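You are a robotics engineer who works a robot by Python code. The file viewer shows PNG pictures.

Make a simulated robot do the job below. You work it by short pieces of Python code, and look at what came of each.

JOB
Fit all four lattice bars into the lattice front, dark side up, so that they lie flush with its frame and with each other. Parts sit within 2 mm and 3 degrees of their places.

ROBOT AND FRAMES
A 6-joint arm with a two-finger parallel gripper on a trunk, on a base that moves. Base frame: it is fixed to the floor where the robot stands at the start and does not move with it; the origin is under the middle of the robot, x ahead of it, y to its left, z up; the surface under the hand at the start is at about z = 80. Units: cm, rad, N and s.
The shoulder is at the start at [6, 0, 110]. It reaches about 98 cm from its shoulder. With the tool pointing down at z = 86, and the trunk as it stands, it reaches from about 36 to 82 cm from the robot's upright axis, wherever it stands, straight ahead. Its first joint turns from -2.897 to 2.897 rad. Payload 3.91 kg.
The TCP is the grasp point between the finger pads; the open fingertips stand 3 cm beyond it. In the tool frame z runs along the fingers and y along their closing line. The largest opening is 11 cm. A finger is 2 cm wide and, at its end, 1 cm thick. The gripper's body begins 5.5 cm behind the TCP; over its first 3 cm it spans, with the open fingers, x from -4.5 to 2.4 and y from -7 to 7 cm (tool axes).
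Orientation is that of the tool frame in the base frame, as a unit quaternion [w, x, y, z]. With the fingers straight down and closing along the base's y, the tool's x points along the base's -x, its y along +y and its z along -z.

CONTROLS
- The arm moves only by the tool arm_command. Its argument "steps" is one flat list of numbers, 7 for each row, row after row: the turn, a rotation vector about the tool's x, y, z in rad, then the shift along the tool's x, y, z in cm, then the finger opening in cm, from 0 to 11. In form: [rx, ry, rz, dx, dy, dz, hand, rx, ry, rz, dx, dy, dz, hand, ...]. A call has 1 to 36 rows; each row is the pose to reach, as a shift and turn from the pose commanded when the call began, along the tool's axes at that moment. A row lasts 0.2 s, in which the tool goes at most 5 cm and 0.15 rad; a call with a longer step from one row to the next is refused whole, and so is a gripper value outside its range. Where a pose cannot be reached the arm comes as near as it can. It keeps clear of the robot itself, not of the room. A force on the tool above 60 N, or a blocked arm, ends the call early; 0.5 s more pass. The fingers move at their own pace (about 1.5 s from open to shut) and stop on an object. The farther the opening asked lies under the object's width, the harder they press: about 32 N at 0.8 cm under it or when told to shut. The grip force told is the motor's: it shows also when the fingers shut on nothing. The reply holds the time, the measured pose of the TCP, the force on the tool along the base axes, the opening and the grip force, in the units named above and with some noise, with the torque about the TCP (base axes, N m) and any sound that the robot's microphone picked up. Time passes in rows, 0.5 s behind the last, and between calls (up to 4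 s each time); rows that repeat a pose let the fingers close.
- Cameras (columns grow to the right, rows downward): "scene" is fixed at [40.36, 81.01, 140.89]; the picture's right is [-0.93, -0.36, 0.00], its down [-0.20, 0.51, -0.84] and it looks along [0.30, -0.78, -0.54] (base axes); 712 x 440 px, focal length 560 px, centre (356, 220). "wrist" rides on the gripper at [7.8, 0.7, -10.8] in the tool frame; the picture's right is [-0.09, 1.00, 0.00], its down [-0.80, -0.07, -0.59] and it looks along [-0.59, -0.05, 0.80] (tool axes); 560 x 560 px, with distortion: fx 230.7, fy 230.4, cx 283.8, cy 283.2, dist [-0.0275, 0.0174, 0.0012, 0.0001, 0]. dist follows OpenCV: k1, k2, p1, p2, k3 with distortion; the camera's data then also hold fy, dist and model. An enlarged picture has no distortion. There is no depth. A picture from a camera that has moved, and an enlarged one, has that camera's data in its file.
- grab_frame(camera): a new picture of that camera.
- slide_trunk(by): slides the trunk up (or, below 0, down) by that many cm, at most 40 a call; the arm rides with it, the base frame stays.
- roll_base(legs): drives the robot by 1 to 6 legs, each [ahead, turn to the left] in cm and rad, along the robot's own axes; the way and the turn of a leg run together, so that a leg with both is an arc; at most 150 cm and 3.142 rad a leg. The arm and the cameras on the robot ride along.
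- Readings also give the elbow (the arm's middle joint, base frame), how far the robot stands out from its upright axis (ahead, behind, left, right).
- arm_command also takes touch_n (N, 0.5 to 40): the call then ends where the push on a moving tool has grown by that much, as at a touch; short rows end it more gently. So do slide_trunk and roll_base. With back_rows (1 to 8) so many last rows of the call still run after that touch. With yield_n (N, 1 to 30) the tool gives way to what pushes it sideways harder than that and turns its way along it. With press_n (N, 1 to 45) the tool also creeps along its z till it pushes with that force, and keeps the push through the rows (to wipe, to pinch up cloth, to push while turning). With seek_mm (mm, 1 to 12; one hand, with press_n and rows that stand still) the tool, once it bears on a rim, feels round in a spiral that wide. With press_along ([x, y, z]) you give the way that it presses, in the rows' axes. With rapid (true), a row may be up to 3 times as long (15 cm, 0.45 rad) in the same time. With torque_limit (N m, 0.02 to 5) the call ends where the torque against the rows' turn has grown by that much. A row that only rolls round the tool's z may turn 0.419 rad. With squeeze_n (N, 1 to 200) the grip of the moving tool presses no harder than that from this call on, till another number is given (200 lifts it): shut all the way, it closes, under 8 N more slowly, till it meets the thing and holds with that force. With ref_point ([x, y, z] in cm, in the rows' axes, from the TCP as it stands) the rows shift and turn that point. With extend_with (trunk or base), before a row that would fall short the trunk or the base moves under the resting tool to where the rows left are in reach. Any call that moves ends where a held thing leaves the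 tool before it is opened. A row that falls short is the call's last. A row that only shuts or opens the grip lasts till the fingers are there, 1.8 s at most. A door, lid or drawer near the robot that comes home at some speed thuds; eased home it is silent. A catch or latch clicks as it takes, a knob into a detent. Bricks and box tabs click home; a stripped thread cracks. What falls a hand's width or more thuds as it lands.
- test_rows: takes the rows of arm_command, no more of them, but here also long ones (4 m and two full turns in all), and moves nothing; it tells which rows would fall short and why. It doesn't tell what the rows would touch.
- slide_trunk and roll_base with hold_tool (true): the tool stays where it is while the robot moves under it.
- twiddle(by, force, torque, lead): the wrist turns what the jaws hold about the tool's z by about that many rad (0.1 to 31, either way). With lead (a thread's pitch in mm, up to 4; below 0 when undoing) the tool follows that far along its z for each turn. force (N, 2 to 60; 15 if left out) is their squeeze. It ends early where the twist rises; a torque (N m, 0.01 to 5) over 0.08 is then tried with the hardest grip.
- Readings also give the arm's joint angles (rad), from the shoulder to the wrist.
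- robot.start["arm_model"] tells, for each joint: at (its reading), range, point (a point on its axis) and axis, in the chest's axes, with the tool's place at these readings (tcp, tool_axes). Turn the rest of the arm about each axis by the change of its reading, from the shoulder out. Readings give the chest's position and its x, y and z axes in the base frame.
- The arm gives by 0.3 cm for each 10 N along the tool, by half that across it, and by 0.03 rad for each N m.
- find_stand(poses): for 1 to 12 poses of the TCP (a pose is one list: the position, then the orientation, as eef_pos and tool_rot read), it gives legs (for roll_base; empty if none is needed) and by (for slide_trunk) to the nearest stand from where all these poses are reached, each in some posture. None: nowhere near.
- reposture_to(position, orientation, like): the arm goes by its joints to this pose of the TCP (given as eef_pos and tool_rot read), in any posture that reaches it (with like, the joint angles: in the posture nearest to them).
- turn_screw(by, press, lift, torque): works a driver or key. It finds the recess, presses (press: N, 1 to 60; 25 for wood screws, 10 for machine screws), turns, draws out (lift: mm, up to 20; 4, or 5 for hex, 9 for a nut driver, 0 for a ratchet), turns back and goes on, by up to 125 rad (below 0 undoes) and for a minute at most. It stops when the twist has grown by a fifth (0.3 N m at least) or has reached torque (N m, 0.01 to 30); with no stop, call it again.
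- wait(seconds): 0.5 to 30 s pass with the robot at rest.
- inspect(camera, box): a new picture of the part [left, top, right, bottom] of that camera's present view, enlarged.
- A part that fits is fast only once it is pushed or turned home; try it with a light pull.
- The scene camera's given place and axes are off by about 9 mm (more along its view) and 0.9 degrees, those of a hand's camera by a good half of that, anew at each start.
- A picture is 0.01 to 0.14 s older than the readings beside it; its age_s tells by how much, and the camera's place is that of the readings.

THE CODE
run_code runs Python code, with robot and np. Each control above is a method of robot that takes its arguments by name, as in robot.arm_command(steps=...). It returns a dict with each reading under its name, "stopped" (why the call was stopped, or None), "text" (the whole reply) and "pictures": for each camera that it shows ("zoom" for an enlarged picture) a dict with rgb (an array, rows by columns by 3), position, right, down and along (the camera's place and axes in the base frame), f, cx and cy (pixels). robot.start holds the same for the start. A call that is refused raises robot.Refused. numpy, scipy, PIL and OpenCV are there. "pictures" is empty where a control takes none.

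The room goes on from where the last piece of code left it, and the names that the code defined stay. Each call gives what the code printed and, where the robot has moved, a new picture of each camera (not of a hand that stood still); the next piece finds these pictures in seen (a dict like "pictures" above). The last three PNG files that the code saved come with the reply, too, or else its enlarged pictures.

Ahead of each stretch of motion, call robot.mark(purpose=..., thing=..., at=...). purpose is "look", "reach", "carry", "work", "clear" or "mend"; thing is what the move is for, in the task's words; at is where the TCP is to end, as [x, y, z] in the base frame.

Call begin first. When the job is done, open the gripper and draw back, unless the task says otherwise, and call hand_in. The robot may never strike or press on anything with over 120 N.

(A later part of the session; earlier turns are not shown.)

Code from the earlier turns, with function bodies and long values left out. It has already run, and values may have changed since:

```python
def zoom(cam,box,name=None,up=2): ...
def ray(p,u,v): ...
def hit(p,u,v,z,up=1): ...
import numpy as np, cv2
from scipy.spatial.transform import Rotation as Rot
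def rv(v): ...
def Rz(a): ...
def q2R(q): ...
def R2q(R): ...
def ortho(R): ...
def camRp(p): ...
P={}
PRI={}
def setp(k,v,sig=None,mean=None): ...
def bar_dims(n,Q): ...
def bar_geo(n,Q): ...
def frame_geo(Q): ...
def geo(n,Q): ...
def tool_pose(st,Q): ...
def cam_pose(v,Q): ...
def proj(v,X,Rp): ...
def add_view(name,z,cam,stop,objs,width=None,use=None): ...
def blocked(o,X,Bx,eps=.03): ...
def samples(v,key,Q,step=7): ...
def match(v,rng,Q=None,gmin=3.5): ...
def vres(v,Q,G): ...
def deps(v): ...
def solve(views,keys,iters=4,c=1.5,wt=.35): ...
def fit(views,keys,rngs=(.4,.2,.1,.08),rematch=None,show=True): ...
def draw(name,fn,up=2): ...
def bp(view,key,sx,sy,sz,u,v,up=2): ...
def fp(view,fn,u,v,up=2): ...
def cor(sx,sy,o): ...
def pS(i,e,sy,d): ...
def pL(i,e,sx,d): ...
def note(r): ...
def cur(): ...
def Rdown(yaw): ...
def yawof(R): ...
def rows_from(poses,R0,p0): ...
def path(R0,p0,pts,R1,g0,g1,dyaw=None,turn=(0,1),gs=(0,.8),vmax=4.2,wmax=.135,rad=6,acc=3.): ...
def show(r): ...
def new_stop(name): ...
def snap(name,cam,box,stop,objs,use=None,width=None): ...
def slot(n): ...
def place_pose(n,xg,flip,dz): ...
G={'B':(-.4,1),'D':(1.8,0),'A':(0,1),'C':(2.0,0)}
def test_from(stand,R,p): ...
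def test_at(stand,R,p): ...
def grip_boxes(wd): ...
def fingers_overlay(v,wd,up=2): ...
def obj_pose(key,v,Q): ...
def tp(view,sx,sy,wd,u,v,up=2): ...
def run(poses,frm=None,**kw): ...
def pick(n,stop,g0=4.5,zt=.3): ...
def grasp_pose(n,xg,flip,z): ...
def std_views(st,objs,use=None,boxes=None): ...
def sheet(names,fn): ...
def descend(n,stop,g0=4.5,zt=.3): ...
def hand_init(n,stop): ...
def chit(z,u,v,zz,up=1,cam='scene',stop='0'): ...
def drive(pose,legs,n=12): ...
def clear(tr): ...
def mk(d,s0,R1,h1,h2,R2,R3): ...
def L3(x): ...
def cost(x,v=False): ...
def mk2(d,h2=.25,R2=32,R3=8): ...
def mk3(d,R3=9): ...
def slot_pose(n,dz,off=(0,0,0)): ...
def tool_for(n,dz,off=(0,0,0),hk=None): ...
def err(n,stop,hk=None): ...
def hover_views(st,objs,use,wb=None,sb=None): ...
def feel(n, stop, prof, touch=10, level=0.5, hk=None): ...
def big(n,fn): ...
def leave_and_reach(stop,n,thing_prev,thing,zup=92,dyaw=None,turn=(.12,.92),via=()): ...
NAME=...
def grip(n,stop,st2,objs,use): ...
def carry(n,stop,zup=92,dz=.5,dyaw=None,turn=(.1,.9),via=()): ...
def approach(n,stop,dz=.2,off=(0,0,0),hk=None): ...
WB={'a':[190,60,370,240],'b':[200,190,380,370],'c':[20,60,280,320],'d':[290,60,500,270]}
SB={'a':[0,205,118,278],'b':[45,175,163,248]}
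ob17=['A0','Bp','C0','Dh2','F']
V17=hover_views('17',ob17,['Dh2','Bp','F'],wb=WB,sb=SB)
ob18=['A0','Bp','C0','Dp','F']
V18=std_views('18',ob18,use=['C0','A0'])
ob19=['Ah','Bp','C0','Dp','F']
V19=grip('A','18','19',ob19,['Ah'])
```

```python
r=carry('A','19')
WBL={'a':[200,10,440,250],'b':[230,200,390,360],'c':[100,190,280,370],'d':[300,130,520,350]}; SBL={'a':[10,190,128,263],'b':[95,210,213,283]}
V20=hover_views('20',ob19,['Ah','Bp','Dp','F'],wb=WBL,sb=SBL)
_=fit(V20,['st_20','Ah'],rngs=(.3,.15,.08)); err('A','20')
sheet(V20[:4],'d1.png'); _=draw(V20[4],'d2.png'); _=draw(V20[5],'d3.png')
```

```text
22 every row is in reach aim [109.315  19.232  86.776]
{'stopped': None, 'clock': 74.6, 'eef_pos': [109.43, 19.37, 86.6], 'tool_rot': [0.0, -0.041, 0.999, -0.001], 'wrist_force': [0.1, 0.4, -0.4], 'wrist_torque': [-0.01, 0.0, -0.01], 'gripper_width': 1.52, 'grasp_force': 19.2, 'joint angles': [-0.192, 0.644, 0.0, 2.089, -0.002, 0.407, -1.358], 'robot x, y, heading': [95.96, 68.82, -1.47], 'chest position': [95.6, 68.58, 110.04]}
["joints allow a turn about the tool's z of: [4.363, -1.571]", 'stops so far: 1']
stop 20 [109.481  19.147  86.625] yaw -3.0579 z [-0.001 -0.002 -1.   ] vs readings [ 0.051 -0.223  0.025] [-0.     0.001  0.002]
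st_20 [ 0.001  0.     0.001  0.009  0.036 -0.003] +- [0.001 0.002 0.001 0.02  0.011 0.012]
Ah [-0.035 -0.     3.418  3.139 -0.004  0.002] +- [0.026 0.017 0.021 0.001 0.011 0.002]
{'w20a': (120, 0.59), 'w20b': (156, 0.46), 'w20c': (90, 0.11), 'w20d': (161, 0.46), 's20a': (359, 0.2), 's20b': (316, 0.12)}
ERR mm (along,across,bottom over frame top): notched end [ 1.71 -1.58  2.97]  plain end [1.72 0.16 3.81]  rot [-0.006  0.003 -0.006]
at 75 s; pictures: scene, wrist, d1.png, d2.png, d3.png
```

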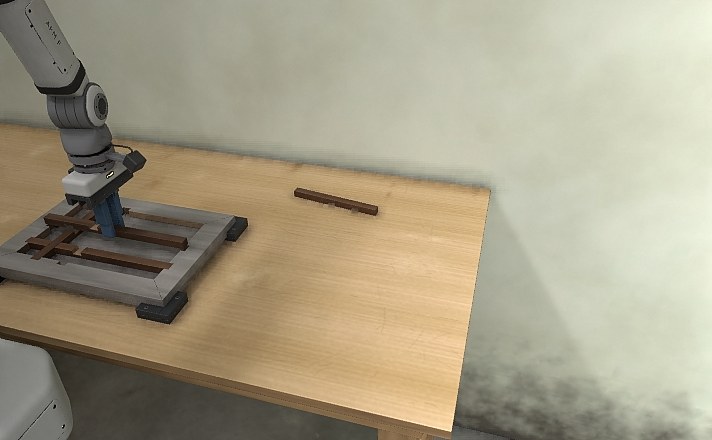

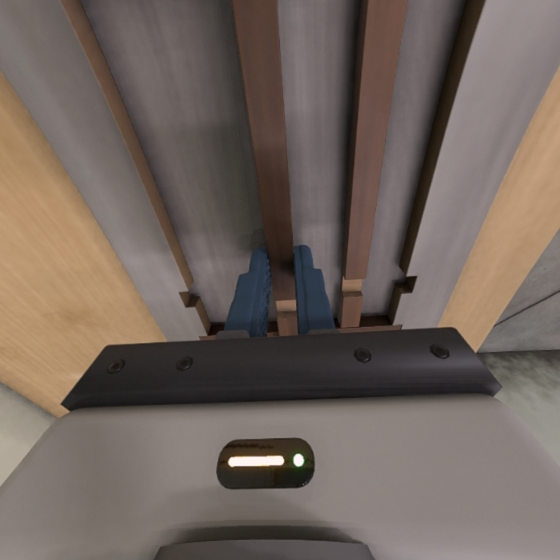

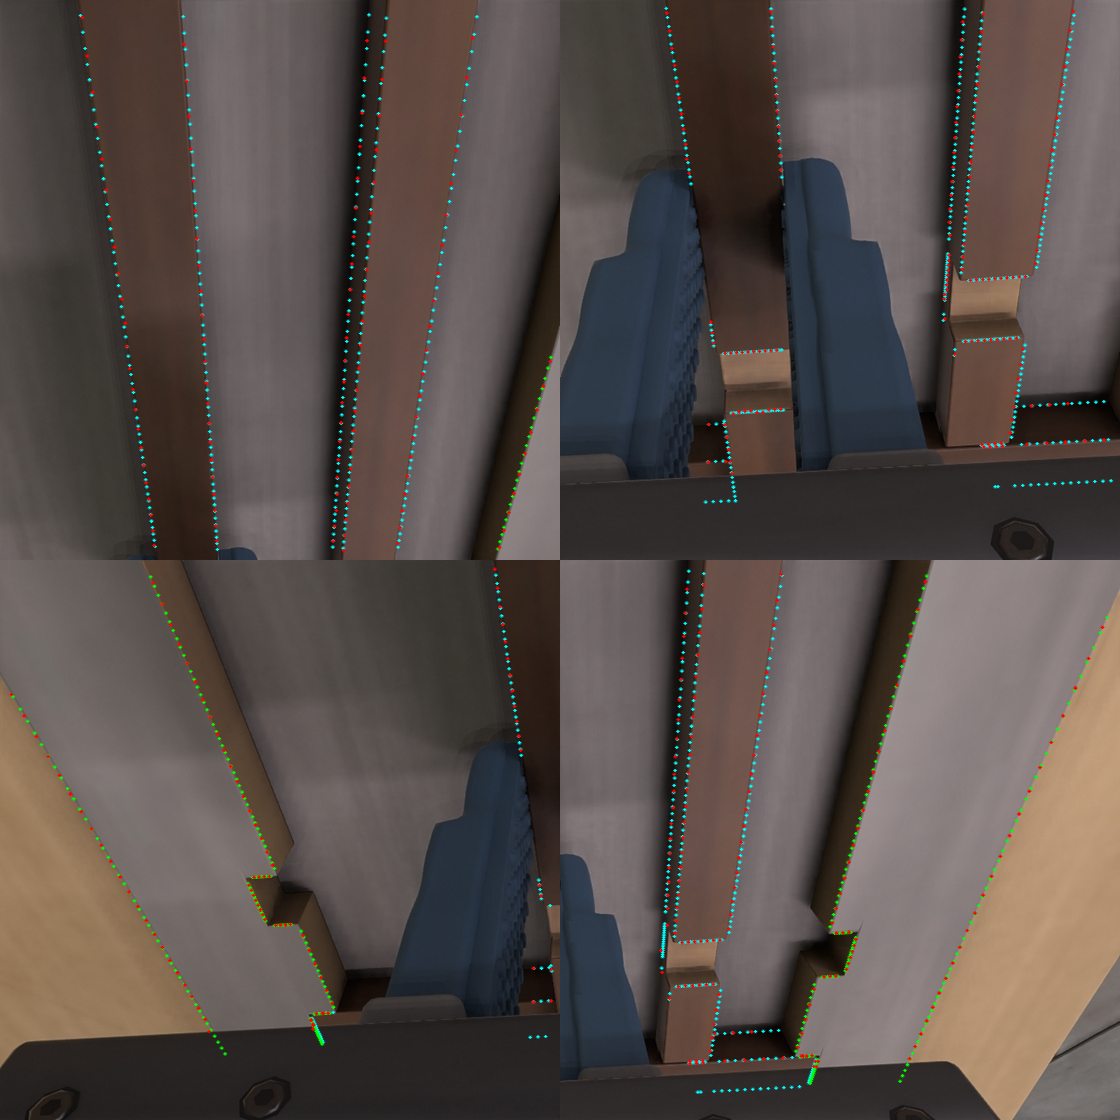

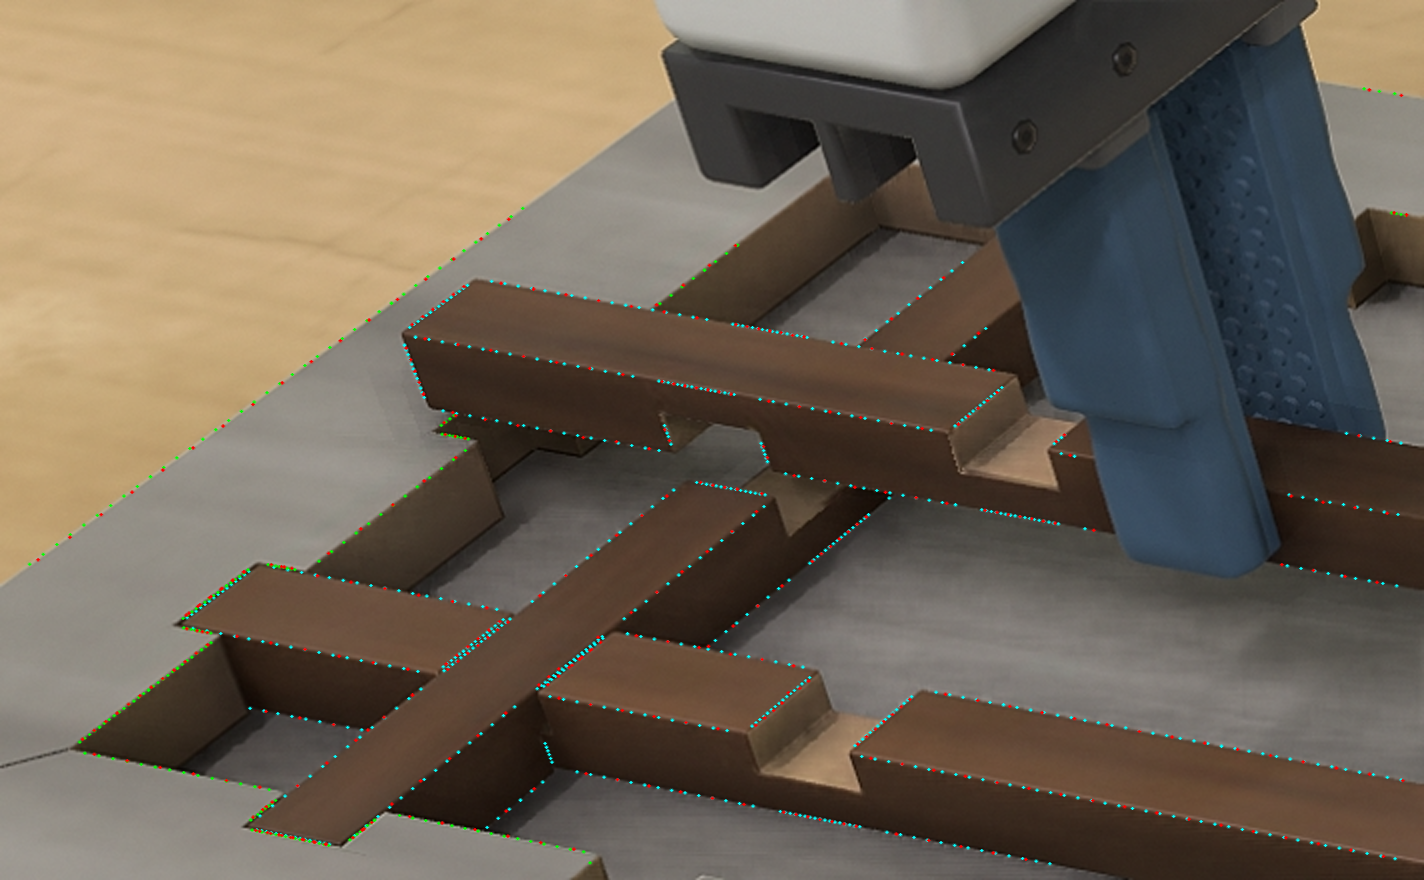

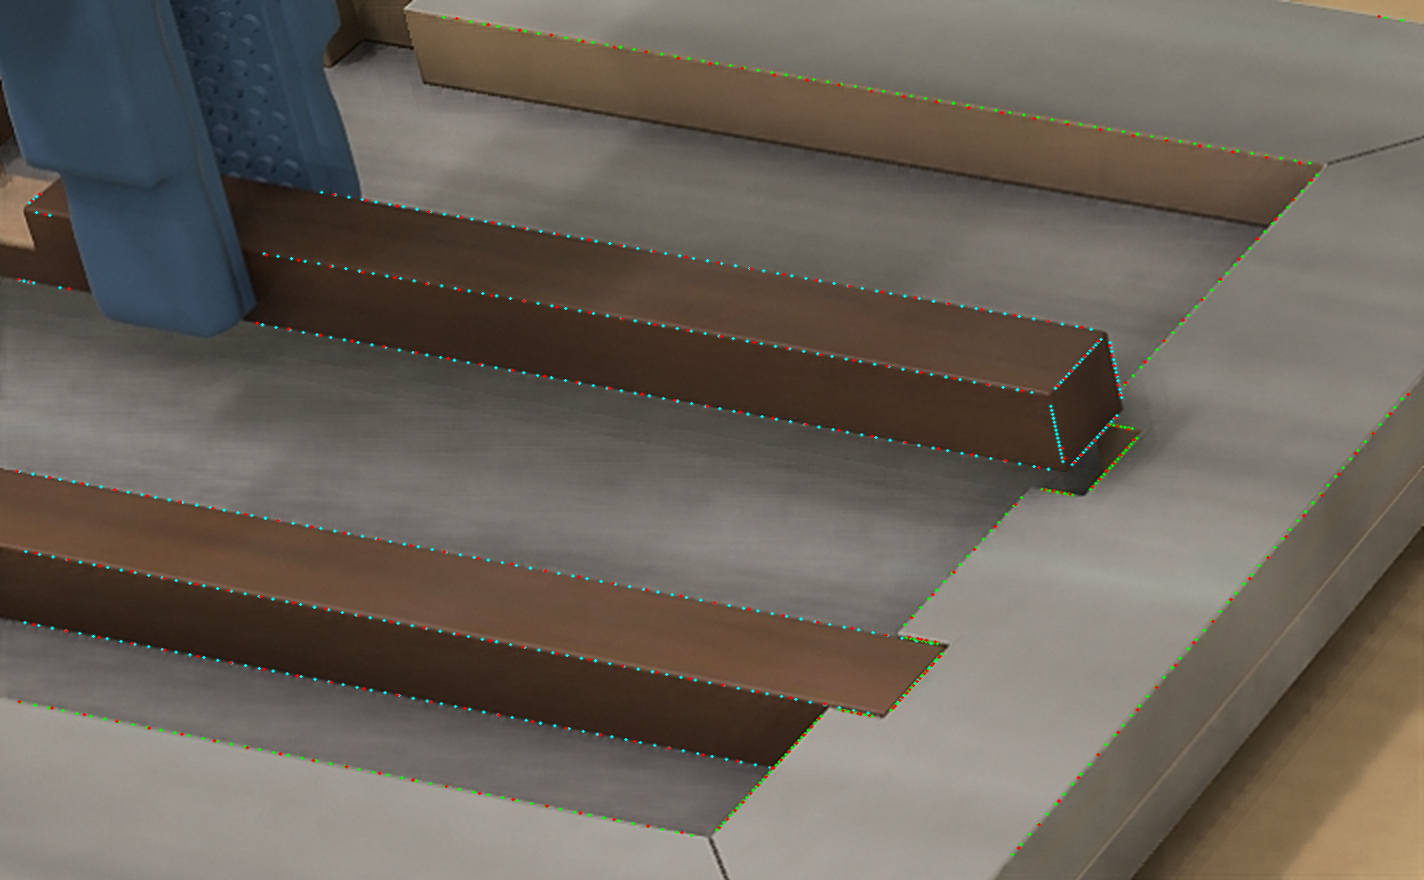

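```python
_=fit(V18+V19+V20+V17,['st_18','st_19','st_20','st_17','Ah','Bp','Dp','Dh2'],rngs=(.1,.08),rematch=V20,show=False)
for k in('Bp','Dp','Ah'): print(k,P[k])
err('A','20')
def approach(n,stop,dz=.2,off=(0,0,0),hk=None,gain=.7):
    R0,p0=tool_pose(stop,P); R1,p1=tool_for(n,dz,off,hk); d=Rot.from_matrix(R1@R0.T).as_rotvec()*gain; s=(p1-p0)*[gain,gain,1]; print('shift',s,d)
    ps=[(rv(d*a)@R0,p0+s*[a,a,b],0) for a,b in((.6,.5),(1,1))]
    return run(ps,frm=(R0,p0))
r=approach('A','20',.2)
V21=hover_views('21',ob19,['Ah','Bp','Dp','F'],wb=WBL,sb=SBL)
_=fit(V21,['st_21'],rngs=(.3,.15,.08)); err('A','21'); big(V21[4],'d2.png')
```

```text
Bp [-0.01   4.572 -1.352  0.     0.001 -0.001]
Dp [ 8.821 -0.013 -1.354  1.567  0.003  0.002]
Ah [-0.042  0.008  3.423  3.141  0.     0.001]
ERR mm (along,across,bottom over frame top): notched end [ 1.8  -1.48  2.97]  plain end [ 1.81 -0.09  3.58]  rot [ 0.     0.002 -0.005]
shift [-0.136  0.044 -0.128] [-0.    -0.002  0.003]
{'stopped': None, 'clock': 75.4, 'eef_pos': [109.31, 19.5, 86.56], 'tool_rot': [0.0, -0.045, 0.999, -0.002], 'wrist_force': [-0.3, 0.6, -0.7], 'wrist_torque': [-0.01, 0.01, -0.04], 'gripper_width': 1.52, 'grasp_force': 19.3, 'joint angles': [-0.188, 0.646, 0.0, 2.094, -0.002, 0.4, -1.368], 'robot x, y, heading': [95.96, 68.82, -1.47], 'chest position': [95.6, 68.58, 110.03]}
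["joints allow a turn about the tool's z of: [4.363, -1.571]", 'stops so far: 1']
stop 21 [109.237  19.262  86.451] yaw -3.0498 z [-0.001 -0.001 -1.   ] vs readings [-0.073 -0.238 -0.109] [0.003 0.001 0.002]
st_21 [ 0.001  0.     0.001  0.097  0.042 -0.014] +- [0.001 0.001 0.001 0.014 0.009 0.007]
{'w21a': (143, 0.29), 'w21b': (160, 0.3), 'w21c': (84, 0.21), 'w21d': (155, 0.44), 's21a': (355, 0.22), 's21b': (315, 0.15)}
ERR mm (along,across,bottom over frame top): notched end [0.33 1.28 1.18]  plain end [0.33 0.26 1.8 ]  rot [0.001 0.002 0.004]
at 75 s; pictures: scene, wrist, d2.png
```

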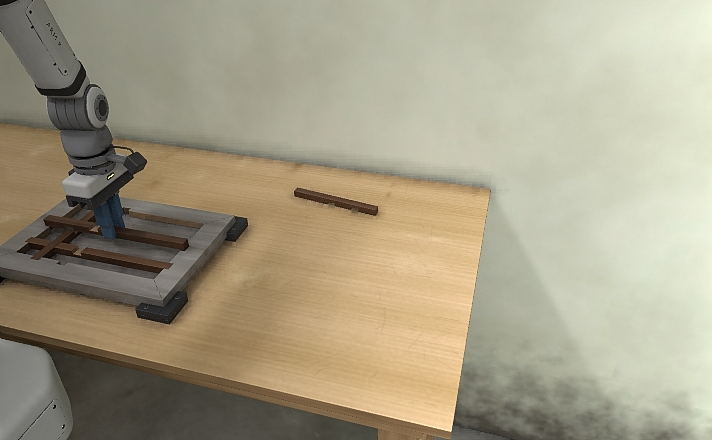

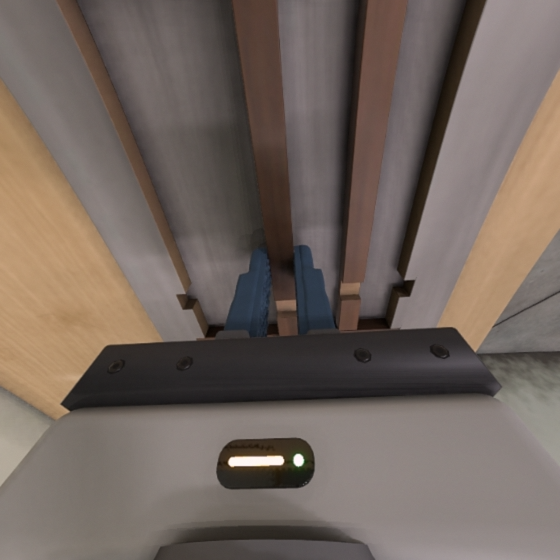

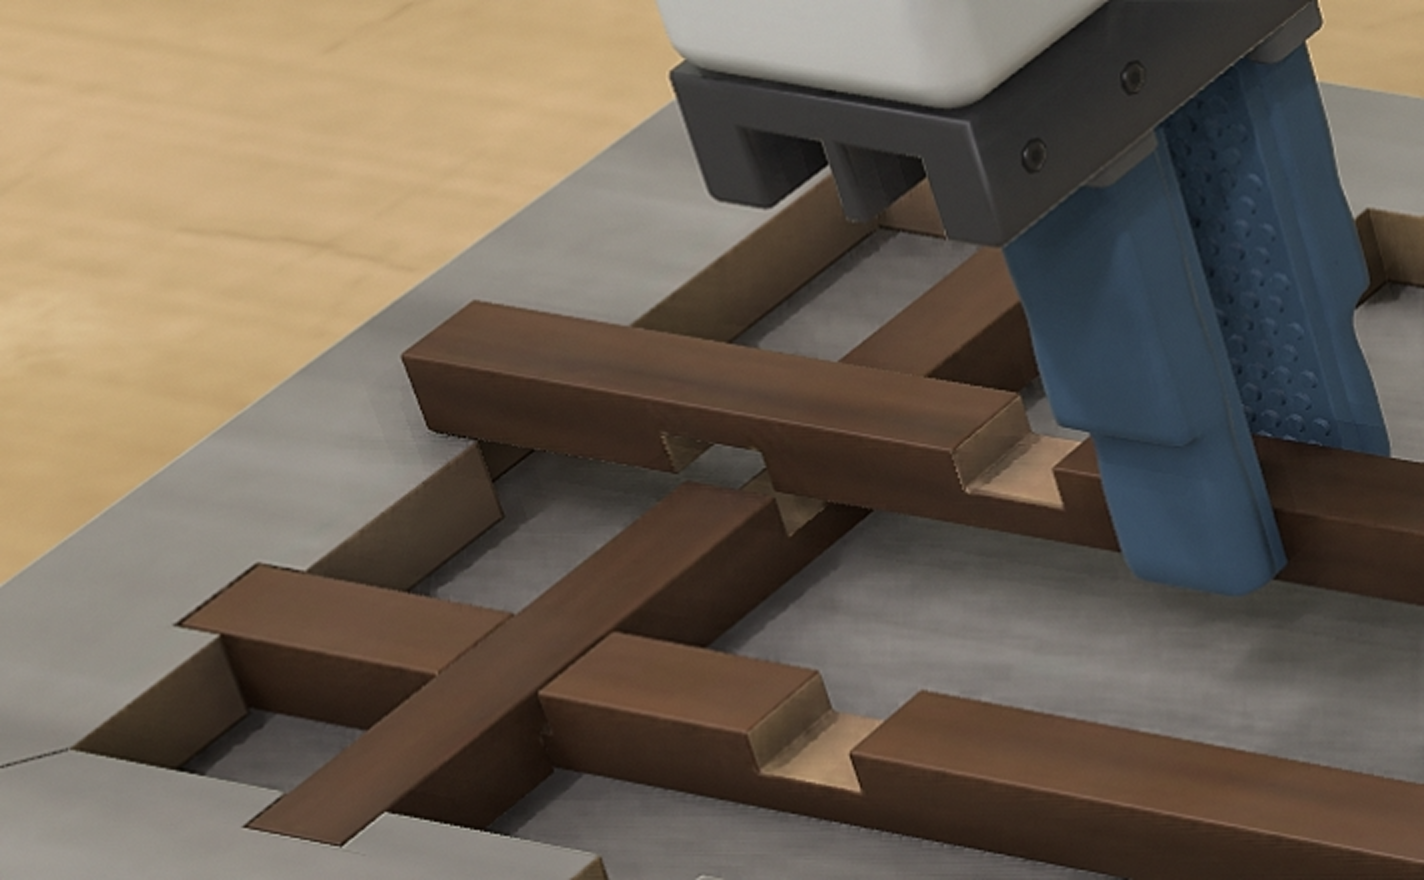

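```python
def feel(n,stop,prof,touch=10,level=.5,yg=.7,hk=None):
    R0,p0=tool_pose(stop,P); ps=[]
    for a,c,z in prof:
        o=Rz(slot(n)[1])@np.array([a,c,0]); R,p=tool_for(n,z,(o[0],o[1],0),hk)
        d=Rot.from_matrix(R@R0.T).as_rotvec()*[level,level,yg]; Rn=rv(d)@R0
        q=P[hk or n+'h'][:3]; ps.append((Rn,p+R@q-Rn@q,0))
    return run(ps,frm=(R0,p0),touch_n=touch)
r=feel('A','21',[(.015,.06,-.02),(.01,.035,-.12),(.01,.005,-.16),(.01,-.025,-.18),(.01,-.05,-.2),(.005,-.02,-.32),(0,0,-.55),(0,0,-.8),(0,0,-1.1),(0,0,-1.35),(0,0,-1.5)])
setp('Ah2',P['Ah'],[.2,.05,.2,.01,.02,.03]); ob22=['Ah2','Bp','C0','Dp','F']
V22=hover_views('22',ob22,['Ah2','Bp','Dp','F'],wb=WBL,sb=SBL)
_=fit(V22,['st_22','Ah2'],rngs=(.3,.15,.08)); err('A','22','Ah2'); big(V22[4],'d2.png'); big(V22[5],'d3.png')
```

```text
{'stopped': None, 'clock': 77.9, 'eef_pos': [109.16, 19.22, 84.99], 'tool_rot': [0.001, -0.045, 0.999, 0.0], 'wrist_force': [-1.3, 0.5, 0.9], 'wrist_torque': [0.05, -0.12, -0.02], 'gripper_width': 1.52, 'grasp_force': 18.7, 'joint angles': [-0.185, 0.682, 0.0, 2.086, 0.01, 0.37, -1.382], 'robot x, y, heading': [95.96, 68.82, -1.47], 'chest position': [95.6, 68.6, 110.04]}
["joints allow a turn about the tool's z of: [4.363, -1.571]", 'stops so far: 1']
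stop 22 [109.25   19.117  85.047] yaw -3.0501 z [ 0.005 -0.001 -1.   ] vs readings [ 0.09  -0.103  0.057] [-0.002 -0.003  0.001]
st_22 [ 0.002  0.001  0.001  0.045  0.066 -0.142] +- [0.001 0.002 0.001 0.021 0.01  0.011]
Ah2 [-0.055  0.009  3.407  3.14   0.004  0.002] +- [0.028 0.014 0.021 0.002 0.009 0.003]
{'w22a': (134, 0.44), 'w22b': (160, 0.41), 'w22c': (74, 0.37), 'w22d': (148, 0.54), 's22a': (346, 0.26), 's22b': (301, 0.11)}
ERR mm (along,across,bottom over frame top): notched end [  0.15  -0.01 -13.31]  plain end [  0.15  -0.76 -14.  ]  rot [ 0.004 -0.002  0.003]
at 78 s; pictures: scene, wrist, d2.png, d3.png
```

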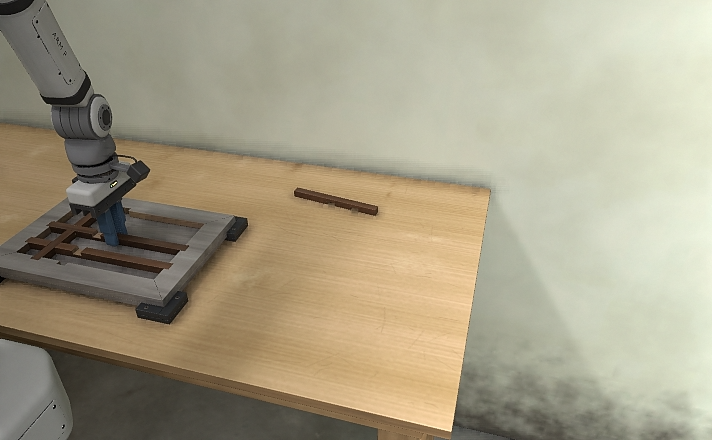

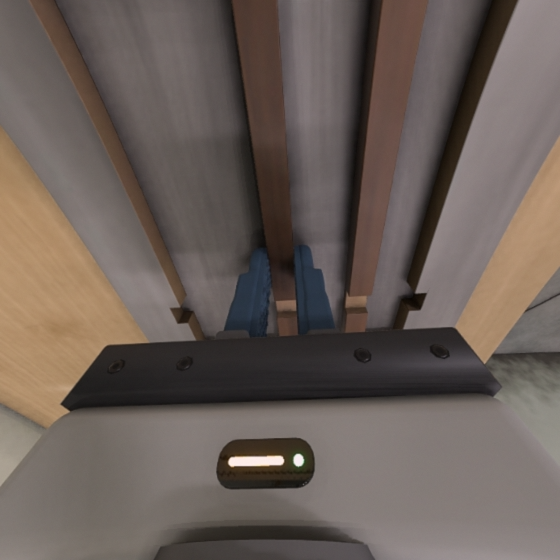

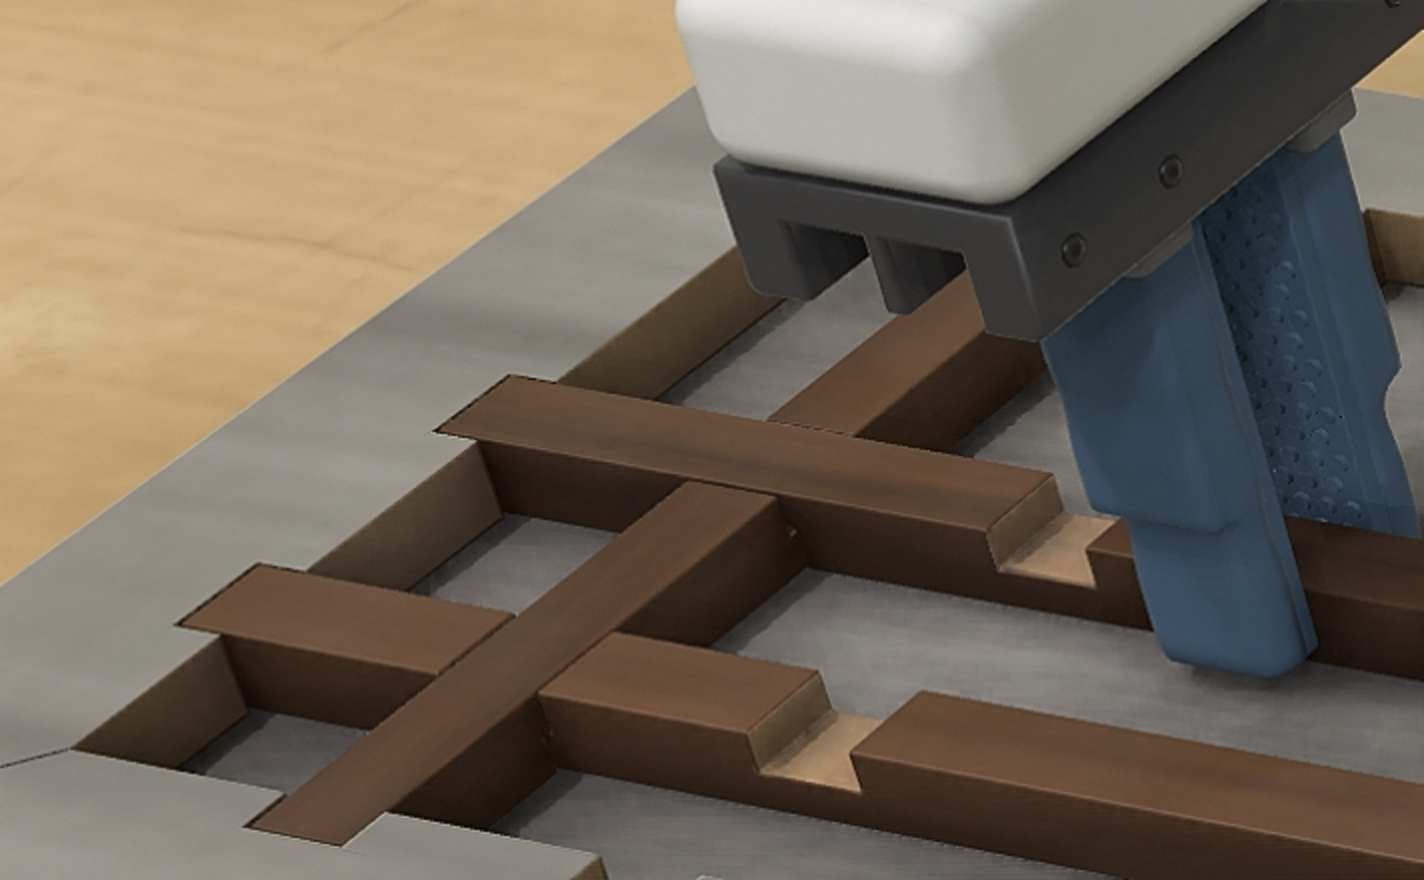

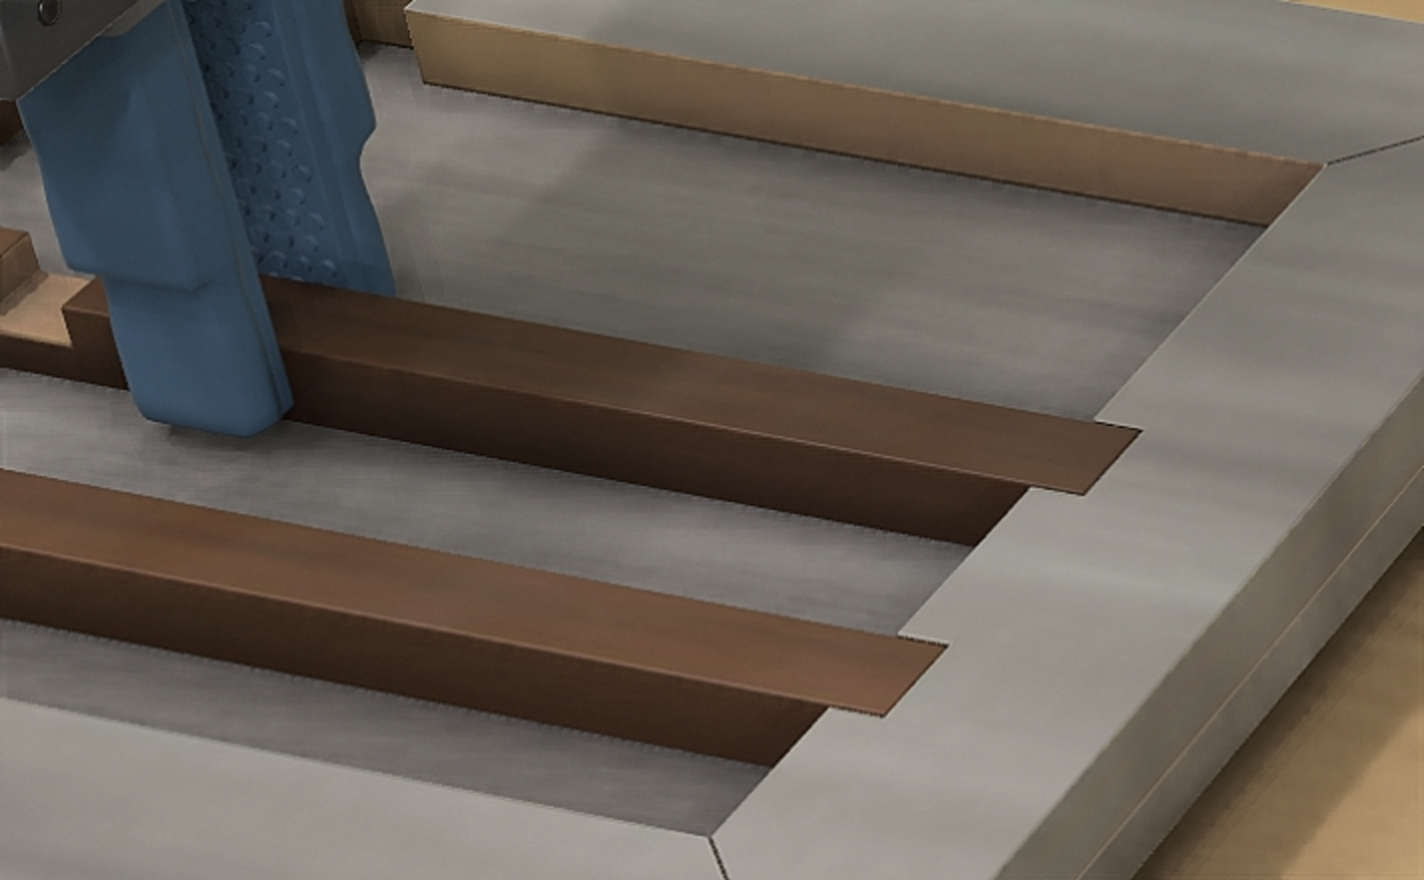

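```python
G['C']=(2.0,0)
r=leave_and_reach('22','C',NAME['A'],NAME['C'])
setp('Ap',[0,P['np'][3],-1.35,0,0,0],[.1,.1,.1,.005,.005,.005])
ob23=['Ap','Bp','C0','Dp','F']
w=new_stop('23'); PRI['st_23']=(np.zeros(6),np.array([.003,.003,.004,.15,.15,.1]))
V23=std_views('23',ob23,use=['C0'])
for k,b in {'a':[0,205,118,278],'b':[45,175,163,248],'c':[85,215,203,288]}.items(): snap('s23'+k,'scene',b,'23',ob23,use=['Ap','Bp','Dp','F']); V23.append('s23'+k)
_=fit(V23,['st_23','Ap'],rngs=(.4,.2,.08)); sheet(V23[:2],'d1.png')
```

```text
{'stopped': None, 'clock': 78.7, 'eef_pos': [109.29, 19.36, 84.9], 'tool_rot': [0.0, -0.046, 0.999, -0.002], 'wrist_force': [-0.7, 0.9, 0.0], 'wrist_torque': [0.0, 0.0, -0.06], 'gripper_width': 2.81, 'grasp_force': 0.0, 'joint angles': [-0.188, 0.686, 0.0, 2.087, -0.002, 0.365, -1.37], 'robot x, y, heading': [95.96, 68.82, -1.47], 'chest position': [95.6, 68.59, 110.03]}
['mean force: [-0.36, 0.15, 0.88]', "joints allow a turn about the tool's z of: [4.363, -1.571]", 'stops so far: 1']
16 every row is in reach
{'stopped': None, 'clock': 82.4, 'eef_pos': [76.79, -8.46, 87.97], 'tool_rot': [-0.001, 0.03, 1.0, -0.001], 'wrist_force': [-1.0, -0.7, -0.1], 'wrist_torque': [0.01, 0.01, -0.01], 'gripper_width': 4.51, 'grasp_force': 0.1, 'joint angles': [0.368, 1.203, 0.0, 0.812, -0.003, 1.126, -1.777], 'robot x, y, heading': [95.96, 68.82, -1.47], 'chest position': [95.6, 68.59, 110.04]}
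["joints allow a turn about the tool's z of: [4.712, -1.222]", 'stops so far: 1']
stop 23 [76.839 -8.766 87.855] yaw 3.0827 z [-0.004 -0.002 -1.   ] vs readings [ 0.049 -0.306 -0.115] [-0.     0.001  0.001]
st_23 [ 0.001  0.    -0.     0.009  0.153 -0.037] +- [0.003 0.003 0.001 0.027 0.021 0.05 ]
Ap [-0.015 -0.621 -1.338  0.003  0.001 -0.003] +- [0.058 0.06  0.051 0.002 0.004 0.002]
{'w23a': (70, 0.22), 'w23b': (120, 0.3), 'w23c': (88, 0.22), 'w23d': (88, 0.24), 's23a': (444, 0.27), 's23b': (344, 0.24), 's23c': (349, 0.12)}
at 82 s; pictures: scene, wrist, d1.png
```

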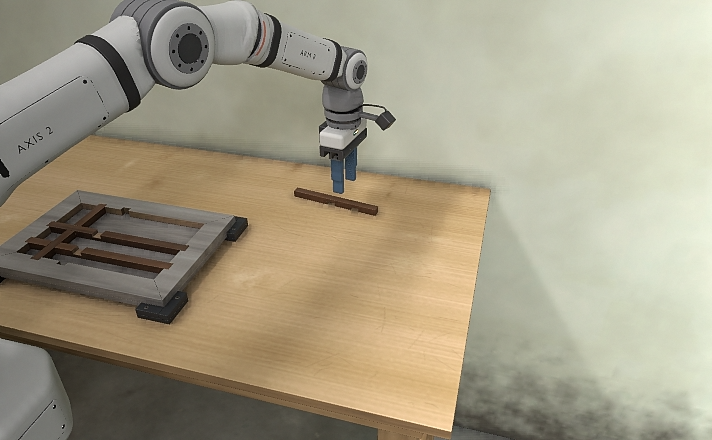

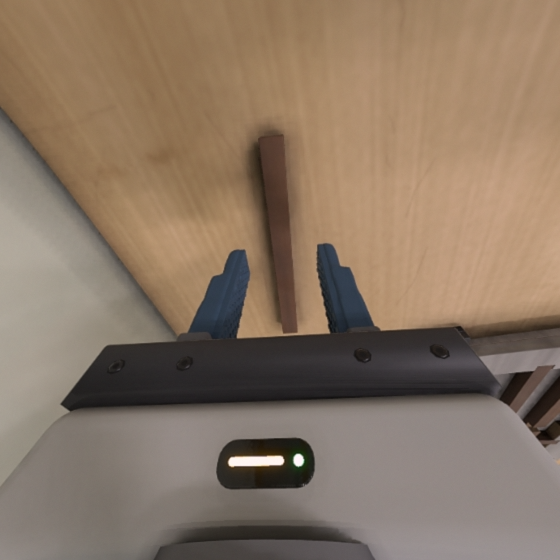

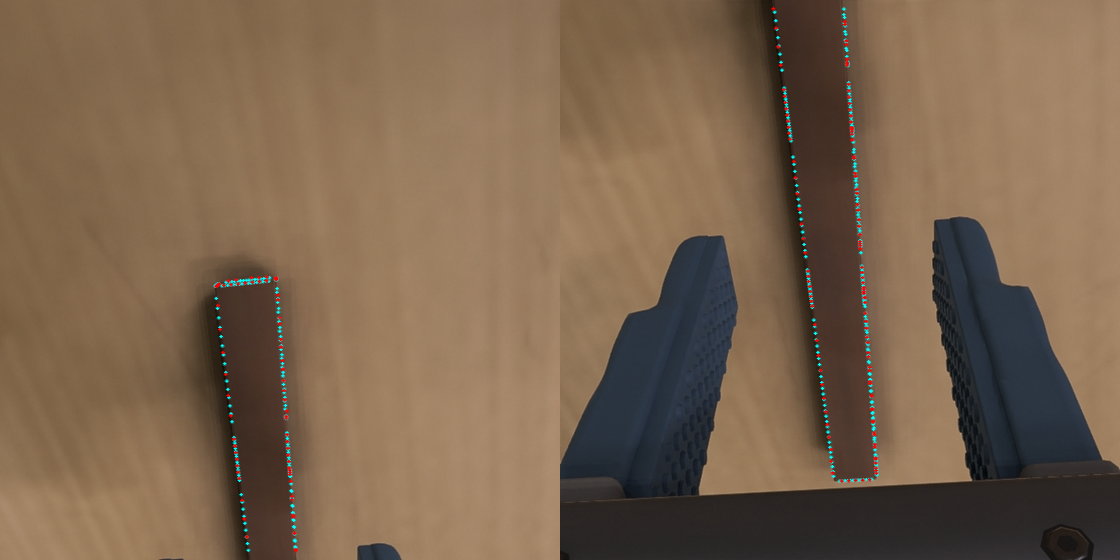

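```python
ob24=['Ap','Bp','Ch','Dp','F']
V24=grip('C','23','24',ob24,['Ch'])
snap('s24','scene',[280,165,398,238],'24',ob24,use=['Ch']); V24.append('s24')
_=fit(V24,['st_24','Ch'],rngs=(.3,.15,.08)); sheet(V24[:2],'d1.png'); _=draw('s24','d2.png'); print(obj_pose('Ch',{'stop':'24'},P))
```

```text
from [76.848 -8.613 87.818] to [77.087 -8.781 83.136] dyaw -0.00034287843368652204
{'stopped': None, 'clock': 84.0, 'eef_pos': [77.13, -8.69, 83.28], 'tool_rot': [-0.001, 0.03, 1.0, -0.001], 'wrist_force': [0.8, 0.3, 0.3], 'wrist_torque': [-0.01, 0.01, -0.02], 'gripper_width': 4.51, 'grasp_force': 0.0, 'joint angles': [0.363, 1.281, 0.0, 0.78, -0.003, 1.079, -1.772], 'robot x, y, heading': [95.96, 68.82, -1.47], 'chest position': [95.6, 68.58, 110.04]}
["joints allow a turn about the tool's z of: [4.712, -1.222]", 'stops so far: 1']
{'stopped': None, 'clock': 85.9, 'eef_pos': [77.08, -8.7, 83.26], 'tool_rot': [-0.001, 0.034, 0.999, -0.004], 'wrist_force': [-0.2, -0.5, 1.0], 'wrist_torque': [0.01, 0.03, -0.05], 'gripper_width': 1.52, 'grasp_force': 18.7, 'joint angles': [0.365, 1.276, 0.0, 0.792, 0.0, 1.066, -1.766], 'robot x, y, heading': [95.96, 68.82, -1.47], 'chest position': [95.6, 68.57, 110.03]}
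['mean force: [0.11, 0.07, -0.02]', "joints allow a turn about the tool's z of: [4.712, -1.222]", 'stops so far: 1']
stop 24 [77.191 -8.844 83.101] yaw 3.0739 z [-0.001 -0.008 -1.   ] vs readings [ 0.111 -0.144 -0.159] [-0.    -0.001  0.   ]
st_24 [-0.     0.     0.    -0.112  0.015 -0.042] +- [0.003 0.003 0.003 0.047 0.105 0.08 ]
Ch [-1.985  0.009  3.225  0.001  0.001  0.005] +- [0.012 0.019 0.081 0.002 0.01  0.004]
{'w24a': (84, 0.27), 'w24b': (67, 0.33), 'w24c': (70, 0.3), 'w24d': (69, 0.37), 's24': (116, 0.16)}
(array([[-0.998, -0.066, -0.003],
       [ 0.066, -0.998,  0.01 ],
       [-0.003,  0.01 ,  1.   ]]), array([79.053, -8.981, 79.831]))
at 86 s; pictures: scene, wrist, d1.png, d2.png
```

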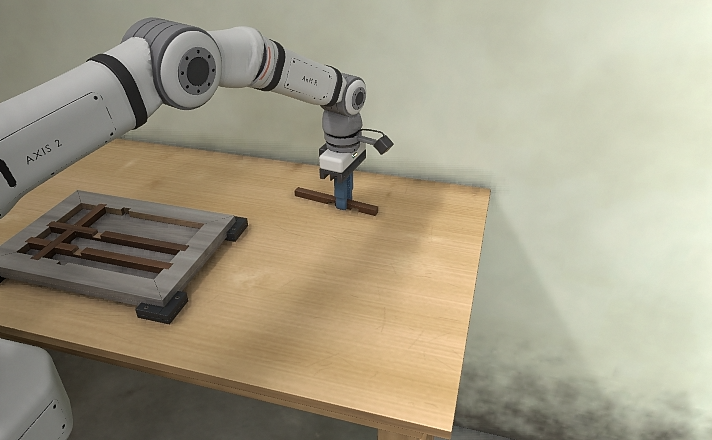

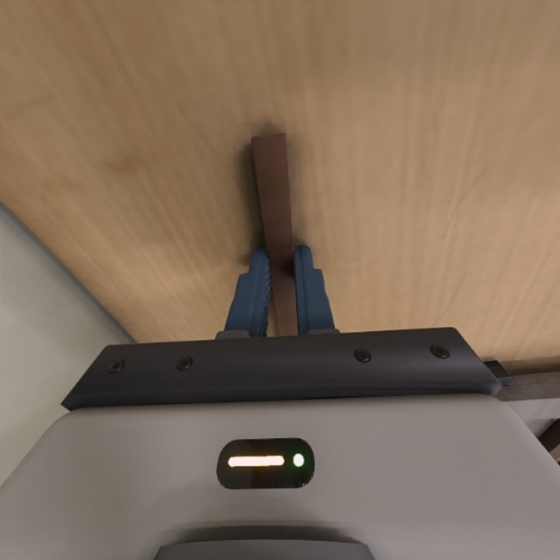

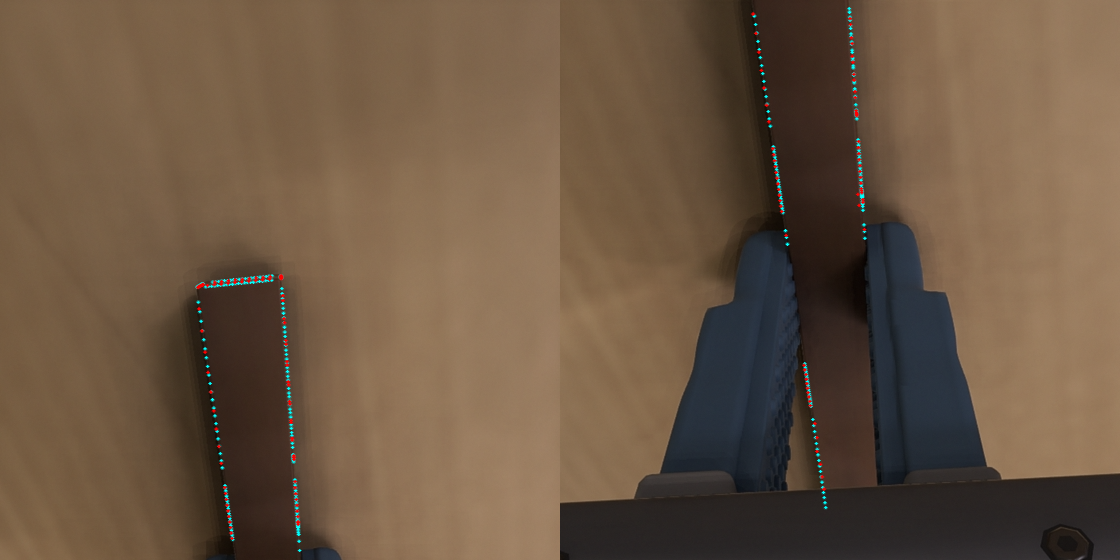

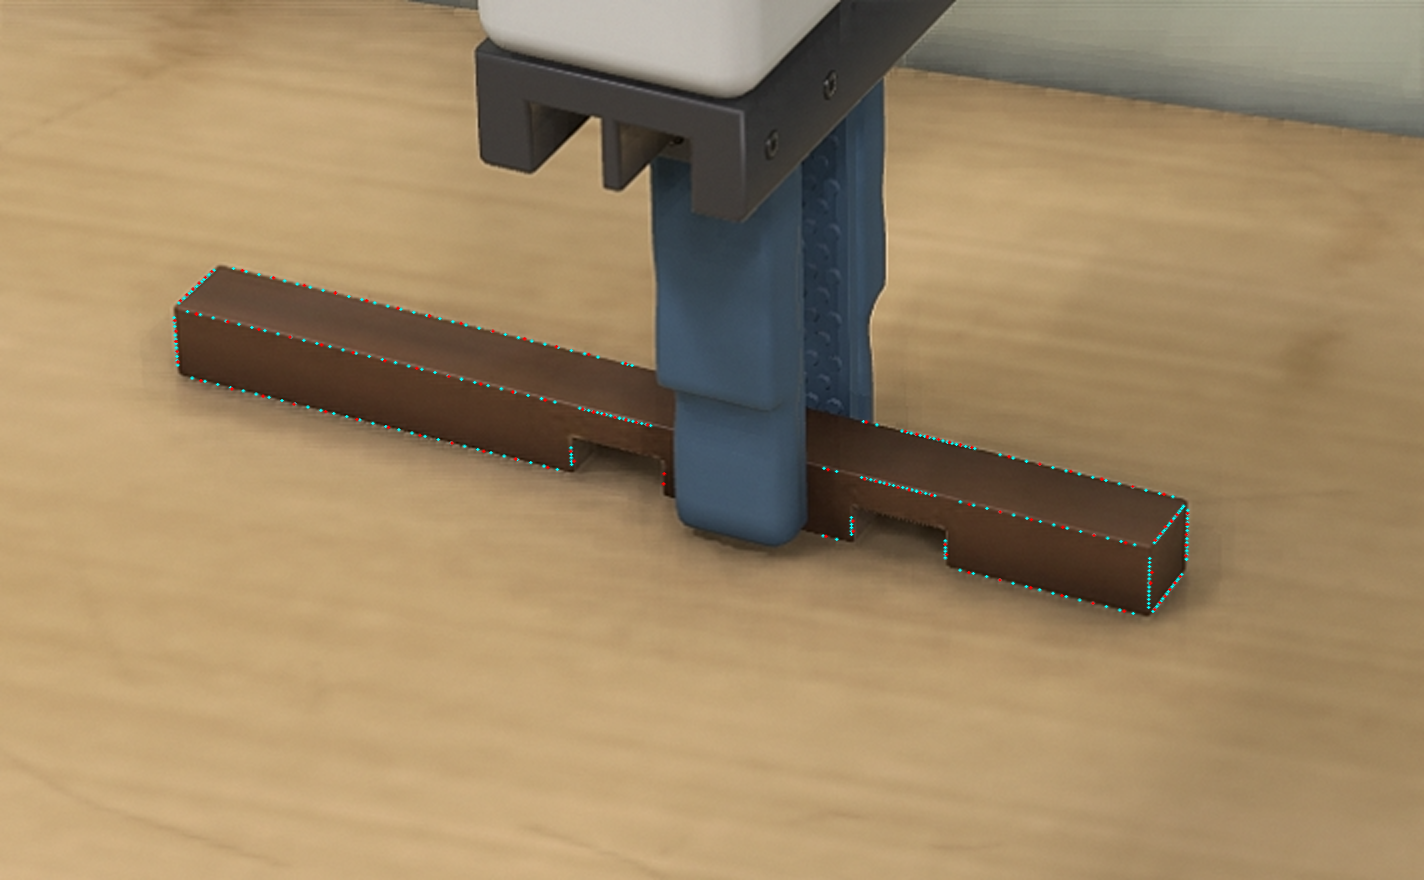

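```python
r=carry('C','24')
SBC={'a':[0,205,118,278],'b':[55,175,173,248]}
V25=hover_views('25',ob24,['Ch','Ap','Bp','Dp','F'],wb=WB,sb=SBC)
_=fit(V25+V23[4:],['st_25','Ch','Ap','Bp','Dp'],rngs=(.3,.15,.08),rematch=V25); err('C','25')
sheet(V25[:4],'d1.png'); _=draw(V25[4],'d2.png')
```

```text
20 every row is in reach aim [112.711  22.129  86.598]
{'stopped': None, 'clock': 90.3, 'eef_pos': [112.56, 22.38, 87.09], 'tool_rot': [-0.002, 0.673, 0.74, 0.003], 'wrist_force': [0.5, 0.9, -0.1], 'wrist_torque': [0.0, 0.02, -0.02], 'gripper_width': 1.52, 'grasp_force': 18.5, 'joint angles': [-0.279, 0.62, 0.0, 2.136, 0.01, 0.393, 0.279], 'robot x, y, heading': [95.96, 68.82, -1.47], 'chest position': [95.61, 68.59, 110.04]}
["joints allow a turn about the tool's z of: [2.618, -3.316]", 'stops so far: 1']
stop 25 [112.609  22.199  86.962] yaw 1.6657 z [-0.    0.01 -1.  ] vs readings [ 0.049 -0.181 -0.128] [0.003 0.001 0.   ]
st_25 [-0.001 -0.    -0.001  0.145 -0.051 -0.103] +- [0.002 0.001 0.001 0.013 0.01  0.013]
Ch [-1.988  0.003  3.222 -0.001  0.001  0.005] +- [0.009 0.013 0.016 0.002 0.008 0.003]
Ap [-0.018 -0.624 -1.34   0.002  0.001 -0.003] +- [0.027 0.025 0.022 0.002 0.004 0.001]
Bp [-0.016  4.565 -1.359  0.001  0.002 -0.001] +- [0.012 0.011 0.012 0.001 0.004 0.001]
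Dp [ 8.8   -0.019 -1.363  1.569  0.003  0.002] +- [0.016 0.012 0.014 0.002 0.004 0.002]
{'w25a': (260, 0.31), 'w25b': (263, 0.32), 'w25c': (230, 0.21), 'w25d': (243, 0.38), 's25a': (418, 0.2), 's25b': (252, 0.17), 's23a': (444, 0.21), 's23b': (344, 0.21), 's23c': (349, 0.12)}
ERR mm (along,across,bottom over frame top): notched end [ 0.26 -0.02  7.88]  plain end [ 0.27 -0.99  7.22]  rot [-0.    -0.004  0.005]
at 90 s; pictures: scene, wrist, d1.png, d2.png
```

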